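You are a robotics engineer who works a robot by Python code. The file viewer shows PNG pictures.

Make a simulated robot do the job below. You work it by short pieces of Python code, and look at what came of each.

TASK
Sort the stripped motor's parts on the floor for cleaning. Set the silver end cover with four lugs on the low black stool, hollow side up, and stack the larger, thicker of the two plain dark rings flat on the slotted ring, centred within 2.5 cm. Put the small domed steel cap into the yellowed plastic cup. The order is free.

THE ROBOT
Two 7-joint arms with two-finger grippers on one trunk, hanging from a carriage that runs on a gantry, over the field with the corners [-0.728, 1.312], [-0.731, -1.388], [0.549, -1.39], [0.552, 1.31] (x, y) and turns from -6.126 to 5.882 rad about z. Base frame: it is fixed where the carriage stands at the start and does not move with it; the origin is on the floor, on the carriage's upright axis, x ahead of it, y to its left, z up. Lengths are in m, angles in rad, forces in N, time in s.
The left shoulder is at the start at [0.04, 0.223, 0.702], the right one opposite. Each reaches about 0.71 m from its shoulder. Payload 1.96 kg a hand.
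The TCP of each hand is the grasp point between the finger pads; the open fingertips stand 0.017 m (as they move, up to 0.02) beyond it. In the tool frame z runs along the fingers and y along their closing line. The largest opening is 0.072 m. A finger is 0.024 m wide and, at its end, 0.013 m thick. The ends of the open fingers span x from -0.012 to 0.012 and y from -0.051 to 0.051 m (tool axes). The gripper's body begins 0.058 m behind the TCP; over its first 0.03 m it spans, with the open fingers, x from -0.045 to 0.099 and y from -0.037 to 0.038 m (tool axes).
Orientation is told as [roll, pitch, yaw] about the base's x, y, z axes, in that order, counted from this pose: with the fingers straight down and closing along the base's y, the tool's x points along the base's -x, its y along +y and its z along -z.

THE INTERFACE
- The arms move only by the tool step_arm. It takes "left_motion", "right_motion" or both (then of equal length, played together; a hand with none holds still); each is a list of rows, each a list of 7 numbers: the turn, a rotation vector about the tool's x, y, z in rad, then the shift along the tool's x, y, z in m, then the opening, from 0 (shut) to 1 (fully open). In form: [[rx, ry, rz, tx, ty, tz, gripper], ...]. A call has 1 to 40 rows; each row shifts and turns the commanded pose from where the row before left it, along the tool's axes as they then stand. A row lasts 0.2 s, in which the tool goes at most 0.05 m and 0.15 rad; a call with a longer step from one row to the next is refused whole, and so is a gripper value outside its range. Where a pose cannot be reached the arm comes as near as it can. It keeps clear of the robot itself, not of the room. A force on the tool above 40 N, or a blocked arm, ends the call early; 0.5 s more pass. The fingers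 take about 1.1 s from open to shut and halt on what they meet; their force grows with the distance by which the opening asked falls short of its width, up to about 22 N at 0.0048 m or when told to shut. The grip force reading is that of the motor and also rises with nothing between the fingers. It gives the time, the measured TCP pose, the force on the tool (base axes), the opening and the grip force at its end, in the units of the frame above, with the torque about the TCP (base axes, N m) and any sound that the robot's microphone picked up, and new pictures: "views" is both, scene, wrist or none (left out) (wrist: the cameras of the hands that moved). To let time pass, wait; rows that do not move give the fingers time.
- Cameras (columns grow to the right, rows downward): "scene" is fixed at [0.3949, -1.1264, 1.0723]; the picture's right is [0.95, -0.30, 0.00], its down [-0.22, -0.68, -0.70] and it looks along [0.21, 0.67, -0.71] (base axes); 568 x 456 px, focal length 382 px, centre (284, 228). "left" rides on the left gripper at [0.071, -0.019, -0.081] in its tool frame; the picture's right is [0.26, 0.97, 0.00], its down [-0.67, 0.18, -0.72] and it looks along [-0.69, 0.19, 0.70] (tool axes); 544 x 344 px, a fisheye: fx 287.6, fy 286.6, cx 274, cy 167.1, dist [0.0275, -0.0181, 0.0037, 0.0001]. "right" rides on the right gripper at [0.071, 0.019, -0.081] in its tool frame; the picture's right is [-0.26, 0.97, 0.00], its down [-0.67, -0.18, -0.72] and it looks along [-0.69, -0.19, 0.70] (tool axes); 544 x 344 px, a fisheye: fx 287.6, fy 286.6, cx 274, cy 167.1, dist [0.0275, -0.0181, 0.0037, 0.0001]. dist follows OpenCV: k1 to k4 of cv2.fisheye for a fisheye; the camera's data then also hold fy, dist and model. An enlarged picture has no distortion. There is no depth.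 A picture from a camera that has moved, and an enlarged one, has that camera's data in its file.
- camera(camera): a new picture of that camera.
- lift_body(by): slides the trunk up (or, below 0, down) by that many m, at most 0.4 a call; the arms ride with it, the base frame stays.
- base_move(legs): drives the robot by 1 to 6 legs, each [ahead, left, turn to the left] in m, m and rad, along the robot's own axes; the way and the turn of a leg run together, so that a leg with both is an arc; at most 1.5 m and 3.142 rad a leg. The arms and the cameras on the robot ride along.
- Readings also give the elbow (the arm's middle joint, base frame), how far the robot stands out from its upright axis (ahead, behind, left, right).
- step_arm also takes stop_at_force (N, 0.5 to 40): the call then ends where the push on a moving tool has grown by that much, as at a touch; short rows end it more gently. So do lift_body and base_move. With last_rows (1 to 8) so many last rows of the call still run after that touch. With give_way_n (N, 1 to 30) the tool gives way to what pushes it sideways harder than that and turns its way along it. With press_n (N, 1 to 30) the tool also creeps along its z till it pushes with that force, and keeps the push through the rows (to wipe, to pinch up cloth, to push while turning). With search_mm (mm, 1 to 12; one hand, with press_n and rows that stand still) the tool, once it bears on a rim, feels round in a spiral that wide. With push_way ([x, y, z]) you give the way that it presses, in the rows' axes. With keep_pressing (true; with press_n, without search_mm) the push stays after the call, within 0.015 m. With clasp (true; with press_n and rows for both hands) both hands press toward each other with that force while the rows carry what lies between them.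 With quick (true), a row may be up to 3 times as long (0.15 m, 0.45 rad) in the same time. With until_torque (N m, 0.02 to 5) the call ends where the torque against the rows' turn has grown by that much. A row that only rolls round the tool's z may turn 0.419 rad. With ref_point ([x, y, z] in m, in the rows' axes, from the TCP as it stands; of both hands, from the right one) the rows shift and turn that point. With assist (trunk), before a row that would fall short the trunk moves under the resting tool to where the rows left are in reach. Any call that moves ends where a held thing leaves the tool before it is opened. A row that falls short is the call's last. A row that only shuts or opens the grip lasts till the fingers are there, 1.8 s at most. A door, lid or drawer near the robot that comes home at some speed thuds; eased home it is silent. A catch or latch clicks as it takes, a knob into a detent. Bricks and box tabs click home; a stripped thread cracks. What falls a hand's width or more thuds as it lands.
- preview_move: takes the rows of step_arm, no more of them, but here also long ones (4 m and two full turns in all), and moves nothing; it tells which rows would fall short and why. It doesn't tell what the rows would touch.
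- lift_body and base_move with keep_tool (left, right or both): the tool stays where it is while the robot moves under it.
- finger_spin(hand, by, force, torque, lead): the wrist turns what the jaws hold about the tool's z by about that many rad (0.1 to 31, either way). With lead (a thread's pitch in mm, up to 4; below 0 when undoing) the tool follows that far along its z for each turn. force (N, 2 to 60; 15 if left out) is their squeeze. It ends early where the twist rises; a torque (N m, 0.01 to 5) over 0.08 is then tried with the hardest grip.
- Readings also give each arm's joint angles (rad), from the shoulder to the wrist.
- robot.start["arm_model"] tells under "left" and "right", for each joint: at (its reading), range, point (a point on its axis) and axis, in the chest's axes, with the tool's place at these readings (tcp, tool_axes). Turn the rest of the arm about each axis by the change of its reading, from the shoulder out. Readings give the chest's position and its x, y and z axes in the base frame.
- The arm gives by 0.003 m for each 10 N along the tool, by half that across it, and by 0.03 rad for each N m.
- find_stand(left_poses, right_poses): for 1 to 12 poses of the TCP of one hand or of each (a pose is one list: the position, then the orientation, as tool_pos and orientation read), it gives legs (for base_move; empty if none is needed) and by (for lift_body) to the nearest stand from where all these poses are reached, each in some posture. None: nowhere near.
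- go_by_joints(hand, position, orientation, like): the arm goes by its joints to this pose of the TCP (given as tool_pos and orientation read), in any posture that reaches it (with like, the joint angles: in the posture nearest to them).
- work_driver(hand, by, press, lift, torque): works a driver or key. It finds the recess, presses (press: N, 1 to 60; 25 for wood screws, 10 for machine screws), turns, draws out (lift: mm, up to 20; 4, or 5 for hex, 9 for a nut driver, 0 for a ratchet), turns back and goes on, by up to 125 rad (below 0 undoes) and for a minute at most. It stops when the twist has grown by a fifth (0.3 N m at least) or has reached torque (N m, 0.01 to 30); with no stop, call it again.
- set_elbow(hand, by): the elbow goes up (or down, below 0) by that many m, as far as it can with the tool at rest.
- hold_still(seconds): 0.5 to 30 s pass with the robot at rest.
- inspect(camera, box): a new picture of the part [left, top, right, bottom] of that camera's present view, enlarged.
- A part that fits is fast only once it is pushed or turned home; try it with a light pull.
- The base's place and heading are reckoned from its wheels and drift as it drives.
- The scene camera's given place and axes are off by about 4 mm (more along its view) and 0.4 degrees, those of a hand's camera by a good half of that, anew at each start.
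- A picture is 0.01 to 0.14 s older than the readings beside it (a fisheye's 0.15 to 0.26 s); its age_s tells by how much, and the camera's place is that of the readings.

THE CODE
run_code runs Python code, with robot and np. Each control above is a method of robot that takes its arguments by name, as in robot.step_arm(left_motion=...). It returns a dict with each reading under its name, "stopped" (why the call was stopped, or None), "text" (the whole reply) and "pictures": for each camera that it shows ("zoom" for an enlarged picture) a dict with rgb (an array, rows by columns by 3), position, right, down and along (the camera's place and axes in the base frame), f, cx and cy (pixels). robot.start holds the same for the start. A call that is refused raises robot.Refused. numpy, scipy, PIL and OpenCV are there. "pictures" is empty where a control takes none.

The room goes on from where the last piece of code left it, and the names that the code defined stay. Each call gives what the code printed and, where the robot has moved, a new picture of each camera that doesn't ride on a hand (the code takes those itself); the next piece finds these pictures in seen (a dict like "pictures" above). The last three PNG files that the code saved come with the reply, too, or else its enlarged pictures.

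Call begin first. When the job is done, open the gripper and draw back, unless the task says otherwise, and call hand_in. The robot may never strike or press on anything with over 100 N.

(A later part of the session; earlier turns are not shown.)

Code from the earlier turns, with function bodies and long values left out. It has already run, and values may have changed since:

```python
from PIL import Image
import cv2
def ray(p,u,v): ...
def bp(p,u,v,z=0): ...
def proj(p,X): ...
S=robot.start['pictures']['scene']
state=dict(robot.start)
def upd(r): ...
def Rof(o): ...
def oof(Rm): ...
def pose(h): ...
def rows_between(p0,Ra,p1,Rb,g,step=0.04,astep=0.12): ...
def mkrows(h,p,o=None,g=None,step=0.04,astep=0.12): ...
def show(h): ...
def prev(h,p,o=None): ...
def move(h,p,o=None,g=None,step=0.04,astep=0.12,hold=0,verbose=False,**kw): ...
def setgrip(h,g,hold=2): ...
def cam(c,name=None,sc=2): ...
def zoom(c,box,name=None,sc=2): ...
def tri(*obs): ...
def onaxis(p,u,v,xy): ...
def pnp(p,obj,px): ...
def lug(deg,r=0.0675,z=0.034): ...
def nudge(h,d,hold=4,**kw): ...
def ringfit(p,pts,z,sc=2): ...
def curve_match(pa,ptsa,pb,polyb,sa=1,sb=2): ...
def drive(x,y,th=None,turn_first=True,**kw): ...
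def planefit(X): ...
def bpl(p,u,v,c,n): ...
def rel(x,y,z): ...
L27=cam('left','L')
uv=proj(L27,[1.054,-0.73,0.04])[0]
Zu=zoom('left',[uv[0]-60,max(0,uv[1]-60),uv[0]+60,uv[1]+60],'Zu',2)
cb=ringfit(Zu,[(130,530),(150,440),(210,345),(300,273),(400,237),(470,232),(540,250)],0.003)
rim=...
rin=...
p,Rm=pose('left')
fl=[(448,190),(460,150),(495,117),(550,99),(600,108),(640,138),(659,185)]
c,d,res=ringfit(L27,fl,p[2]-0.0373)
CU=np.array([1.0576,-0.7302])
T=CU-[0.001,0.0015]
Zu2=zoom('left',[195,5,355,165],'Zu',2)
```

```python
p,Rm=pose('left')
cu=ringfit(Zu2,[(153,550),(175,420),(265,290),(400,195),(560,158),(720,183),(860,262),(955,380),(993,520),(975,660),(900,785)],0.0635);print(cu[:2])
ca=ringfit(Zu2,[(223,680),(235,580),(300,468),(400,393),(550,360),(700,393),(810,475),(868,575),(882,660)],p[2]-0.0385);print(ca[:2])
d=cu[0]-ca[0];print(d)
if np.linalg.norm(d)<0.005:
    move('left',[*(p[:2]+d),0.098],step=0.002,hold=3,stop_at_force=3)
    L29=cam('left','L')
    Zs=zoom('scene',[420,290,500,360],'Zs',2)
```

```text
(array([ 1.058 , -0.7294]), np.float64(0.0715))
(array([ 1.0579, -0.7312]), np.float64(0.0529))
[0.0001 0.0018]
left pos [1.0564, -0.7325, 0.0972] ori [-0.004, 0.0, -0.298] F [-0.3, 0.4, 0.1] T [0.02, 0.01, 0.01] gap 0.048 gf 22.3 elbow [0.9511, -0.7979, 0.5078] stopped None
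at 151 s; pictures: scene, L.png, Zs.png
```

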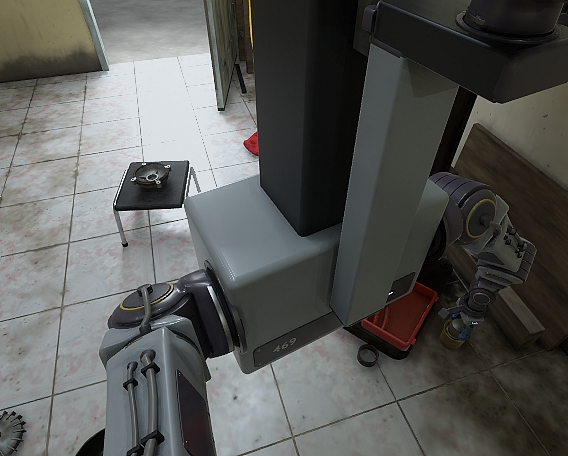

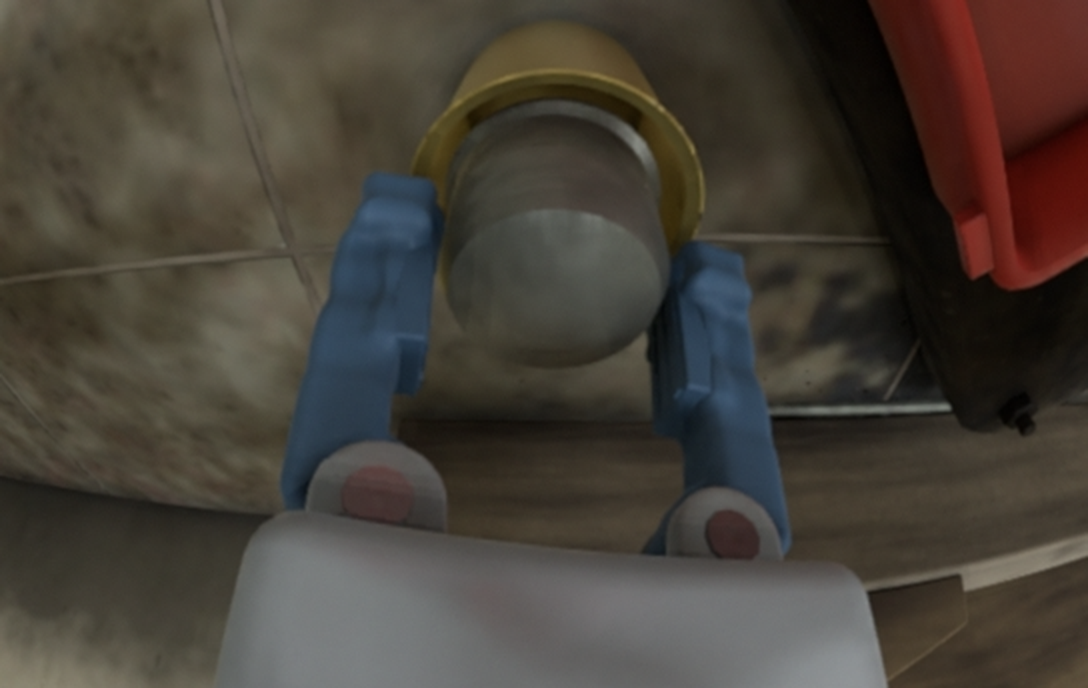

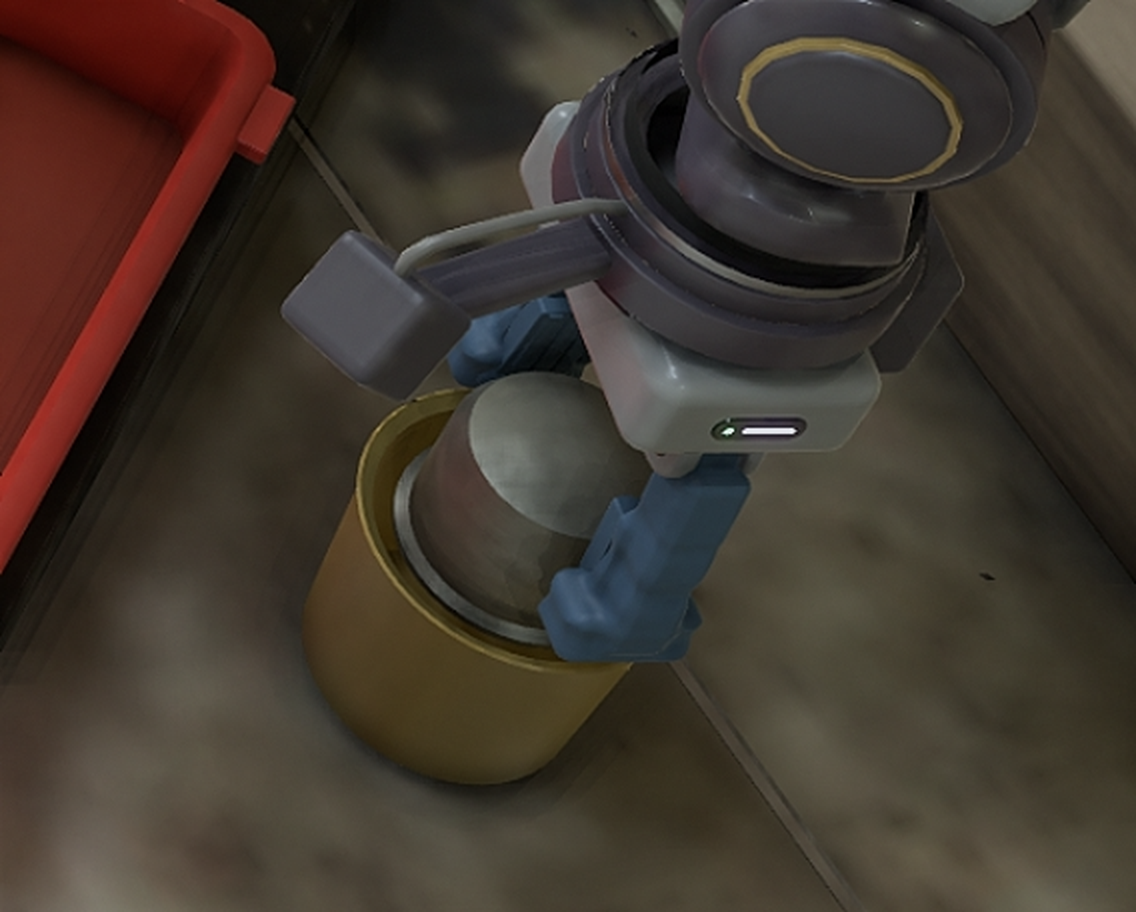

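```python
p,Rm=pose('left')
move('left',p+[0.0012,0.0017,-0.0105],step=0.0015,hold=3,stop_at_force=3)
L29=cam('left','L')
Zs=zoom('scene',[420,290,500,360],'Zs',2)
```

```text
left pos [1.0581, -0.7283, 0.0861] ori [-0.002, 0.0, -0.298] F [-0.1, -0.9, -1.2] T [-0.02, 0.02, 0.01] gap 0.048 gf 21.5 elbow [0.9347, -0.7672, 0.4896] stopped None
at 153 s; pictures: scene, L.png, Zs.png
```

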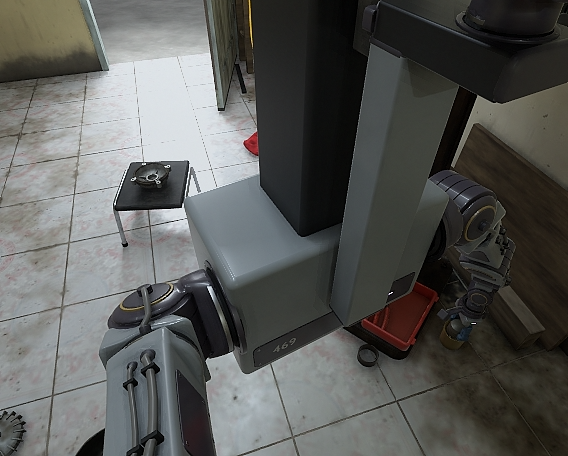

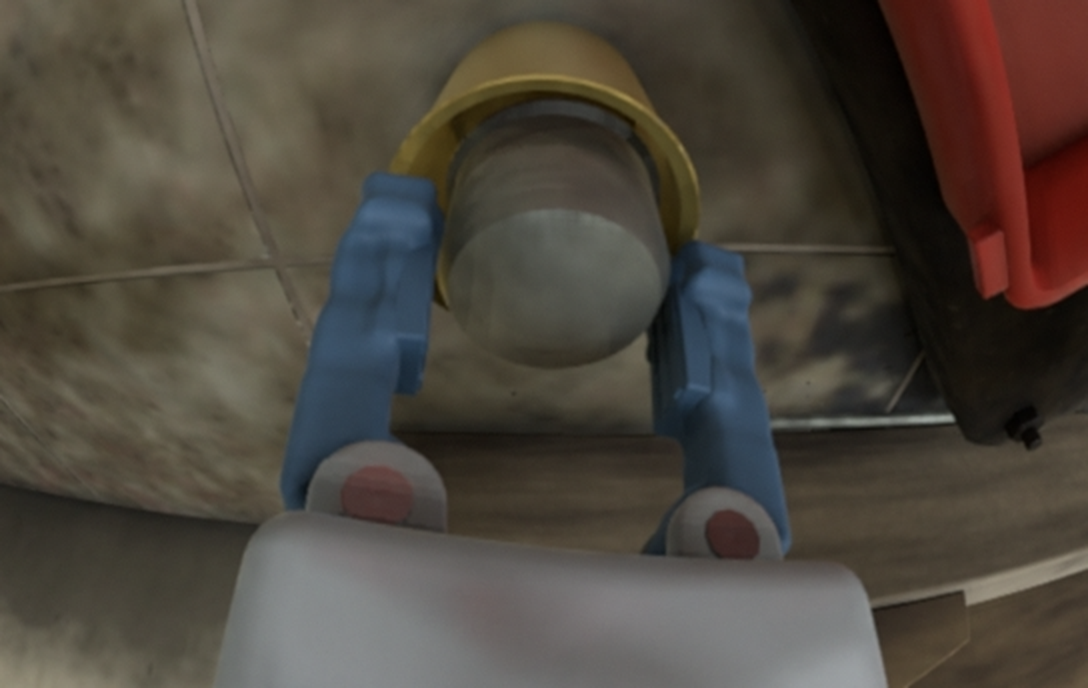

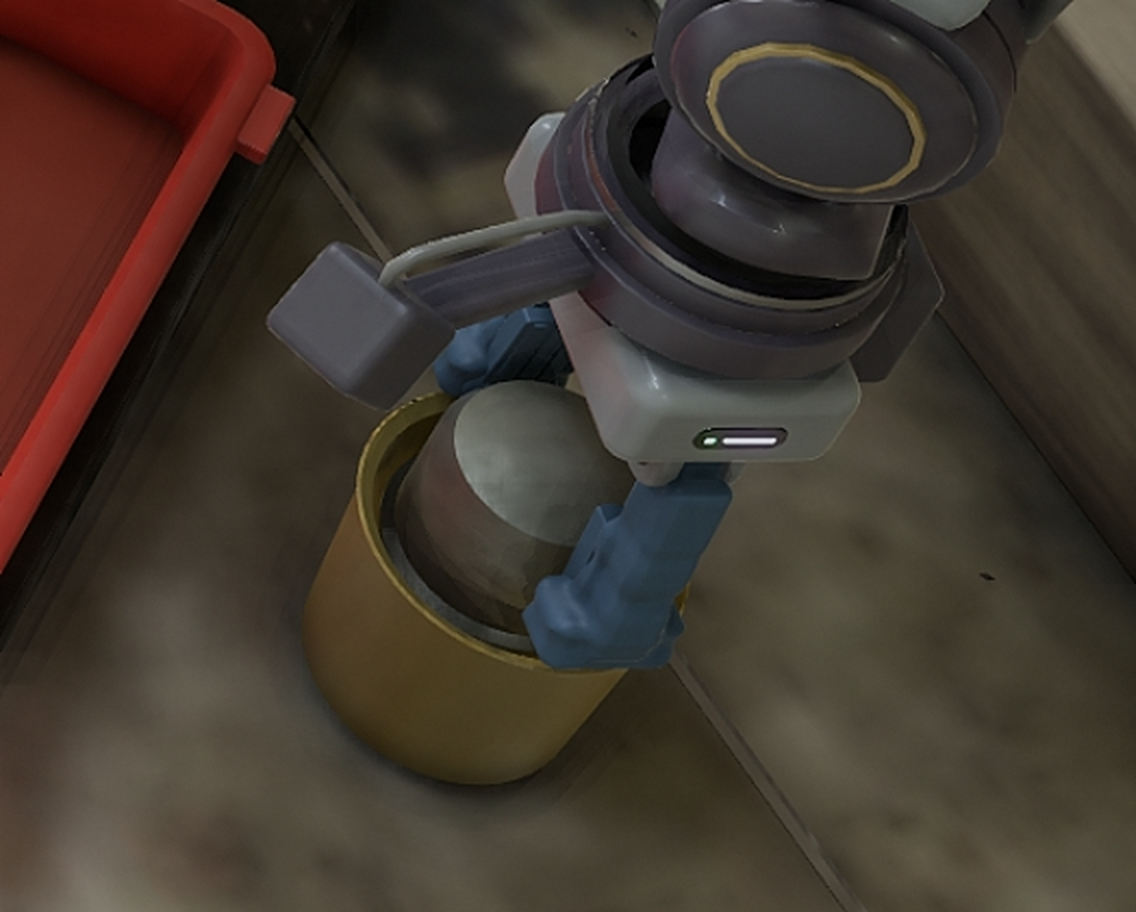

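```python
nudge('left',[-0.0003,-0.002,0.0],hold=3)
r=setgrip('left',0.76,hold=4);print(r['text'].splitlines()[-3:])
L30=cam('left','L30')
p,Rm=pose('left')
move('left',p+[0,0,0.03],step=0.008,hold=1,stop_at_force=5)
move('left',[1.065,-0.74,0.17],[0,0.3,-0.3],g=1.0,step=0.015,hold=3)
L31=cam('left','L31')
uv=proj(L31,[1.0576,-0.73,0.04])[0]
Zu=zoom('left',[uv[0]-65,max(0,uv[1]-65),uv[0]+65,uv[1]+65],'Zu',2)
```

```text
left pos [1.0572, -0.7303, 0.0877] ori [-0.004, 0.0, -0.298] F [1.3, 0.2, 0.1] T [-0.04, -0.04, 0.02] gap 0.048 gf 21.7 elbow [0.9394, -0.7735, 0.4884] stopped None
left pos [1.0572, -0.7305, 0.0877] ori [-0.004, 0.0, -0.298] F [0.8, -0.7, 0.1] T [0.03, 0.0, 0.04] gap 0.0552 gf 0.0 elbow [0.938, -0.7751, 0.4924] stopped None
['stands out: [0.331, 0.094, 0.569, 0.312]', 'chest position: [0.5401, -0.7992, 0.6894]', 'chest axes: [[0.1817, -0.9833, 0.0], [0.9833, 0.1817, 0.0], [0.0, 0.0, 1.0]]']
left pos [1.058, -0.7312, 0.1159] ori [-0.003, -0.002, -0.297] F [0.2, -0.1, 0.2] T [0.01, -0.03, -0.01] gap 0.0552 gf 0.0 elbow [0.9668, -0.8159, 0.5254] stopped None
left pos [1.0644, -0.7404, 0.1729] ori [0.008, 0.306, -0.297] F [0.1, 0.5, 0.5] T [0.0, -0.01, 0.07] gap 0.072 gf 0.1 elbow [0.9866, -0.8144, 0.5549] stopped None
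at 159 s; pictures: scene, L30.png, L31.png, Zu.png
```

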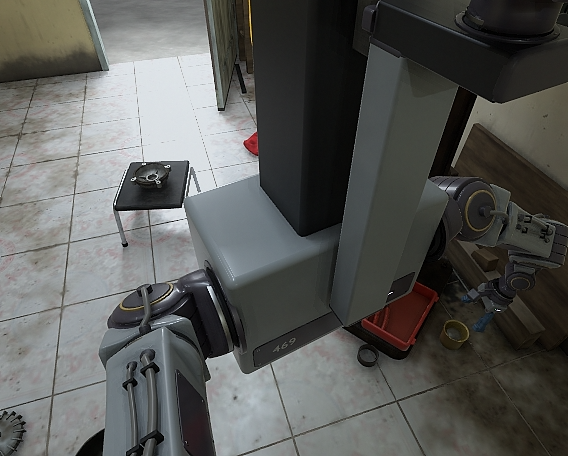

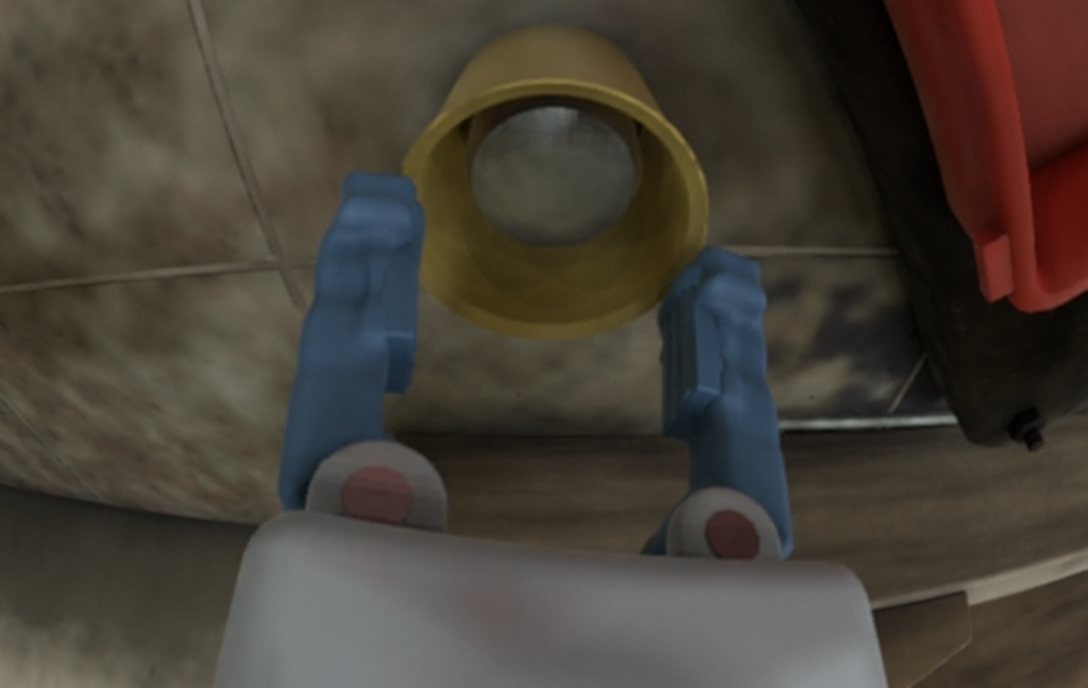

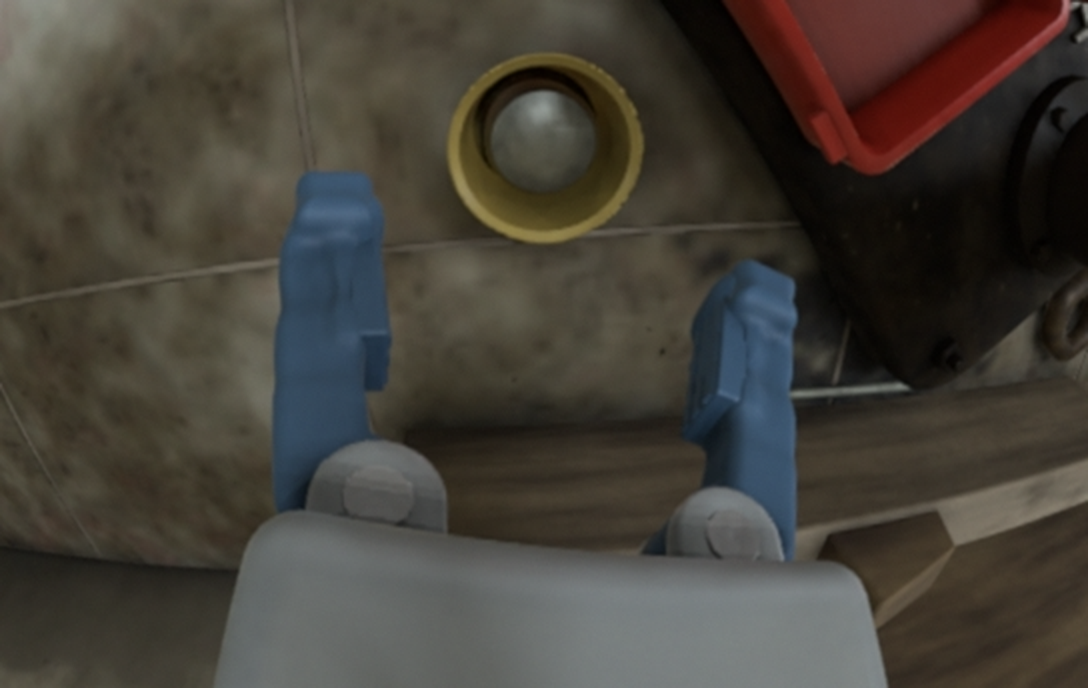

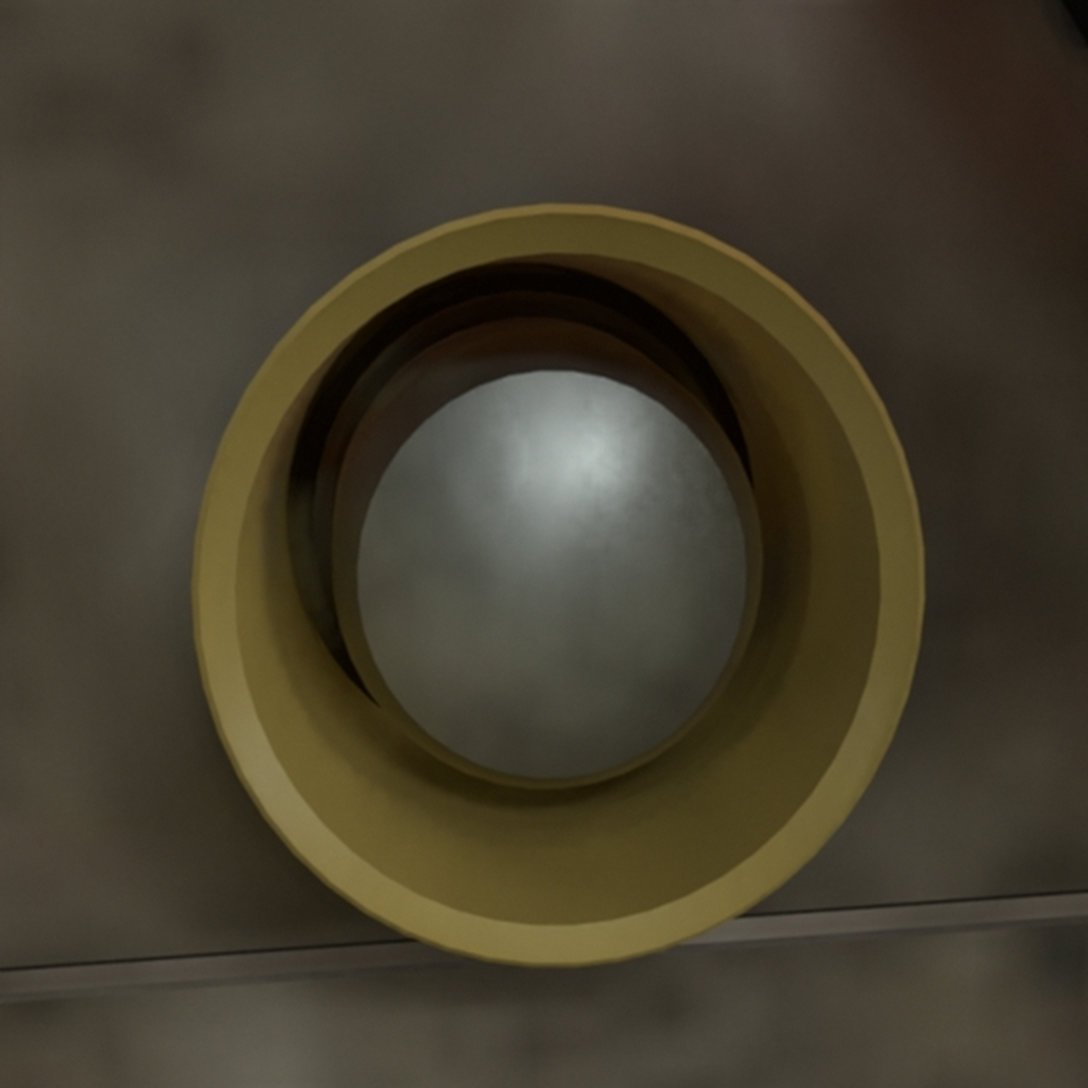

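```python
th=state['robot x, y, heading'][2]
move('left',[0.93,-0.84,0.21],[0,0,-0.5],step=0.03,hold=0)
move('left',[0.77,-0.96,0.25],[0,0,th],step=0.03,hold=1)
r=upd(robot.lift_body(by=0.15))
drive(-0.1,-0.8)
r=upd(robot.hold_still(seconds=3))
F=cam('scene')
dif=np.abs(cv2.GaussianBlur(F['rgb'].astype(np.float32),(3,3),0)-cv2.GaussianBlur(S['rgb'].astype(np.float32),(3,3),0)).max(2)
Image.fromarray(np.hstack([F['rgb'],np.repeat(np.clip(dif*4,0,255).astype(np.uint8)[...,None],3,2)])).save('D.png')
Zf1=zoom('scene',[245,168,325,232],'Zf1',2)
Zf2=zoom('scene',[105,150,215,250],'Zf2',2)
```

```text
left pos [0.9312, -0.8401, 0.2078] ori [-0.001, -0.006, -0.502] F [0.0, -0.2, 0.0] T [0.01, -0.01, 0.0] gap 0.072 gf 0.1 elbow [0.9377, -0.9793, 0.6104] stopped None
left pos [0.7697, -0.9593, 0.2518] ori [-0.001, 0.0, -1.389] F [0.0, 0.2, -0.2] T [0.03, 0.01, 0.0] gap 0.072 gf 0.0 elbow [0.7678, -1.0599, 0.6801] stopped None
base [-0.1033, -0.7968, -1.392] stopped None
left pos [0.1208, -0.9621, 0.4016] ori [0.0, -0.001, -1.396] F [0.0, 0.8, -0.7] T [0.0, 0.02, -0.02] gap 0.072 gf 0.0 elbow [0.1197, -1.0616, 0.8303] stopped None
right pos [-0.2563, -1.1006, 0.5079] ori [0.001, 0.001, -1.402] F [1.0, 0.3, 0.6] T [-0.01, 0.0, 0.02] gap 0.0722 gf 0.1 elbow [-0.3116, -1.1155, 0.949] stopped None
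at 172 s; pictures: scene, D.png, Zf1.png, Zf2.png
```

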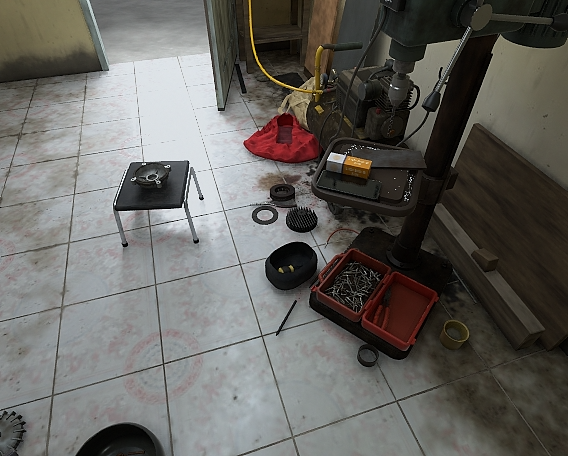

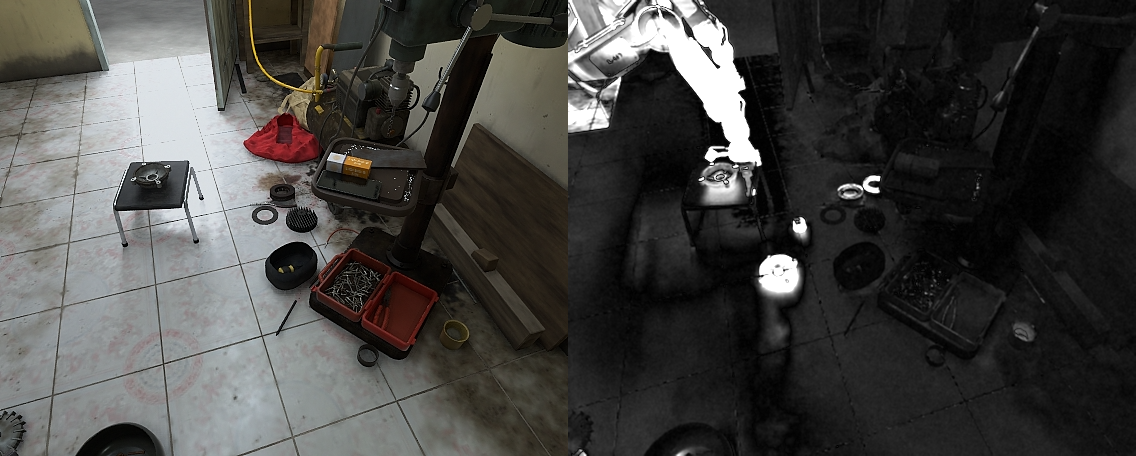

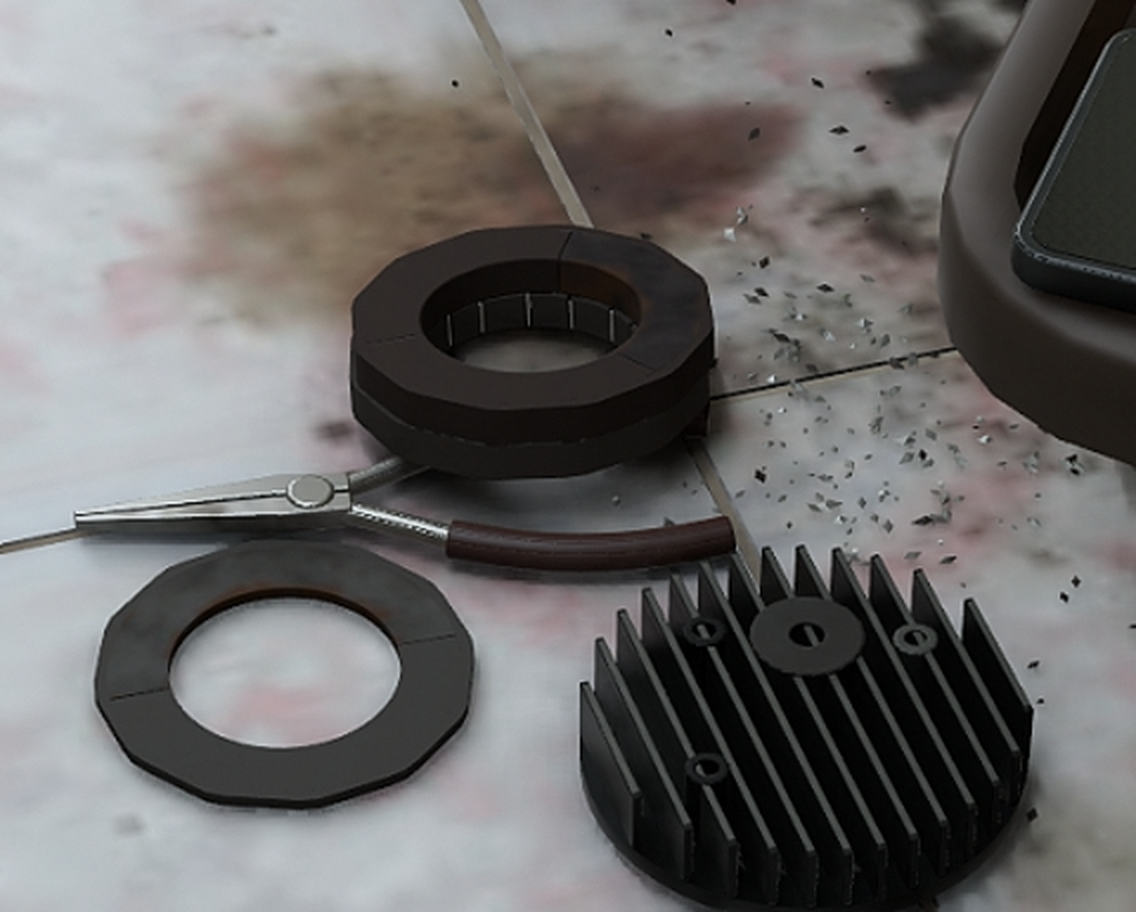

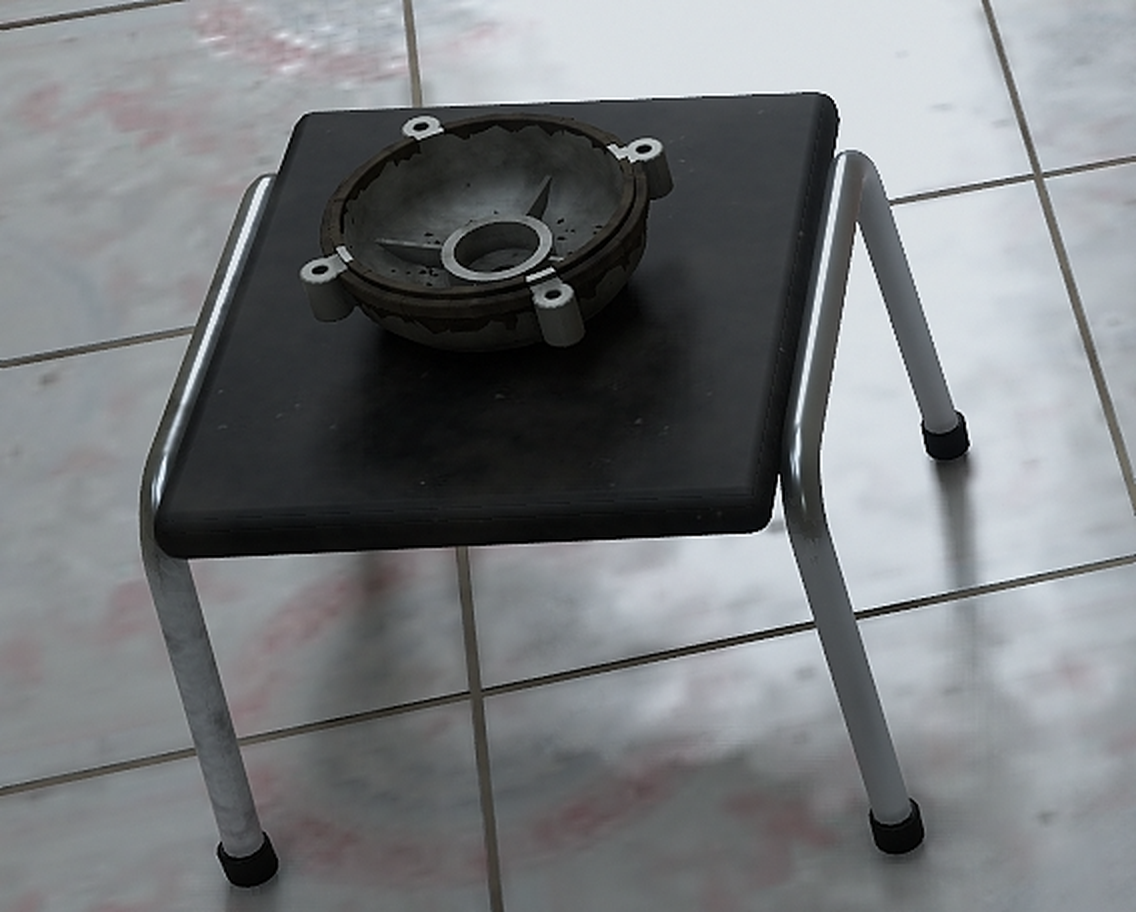

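Request:
hand_in()

```text
Handed in.
```

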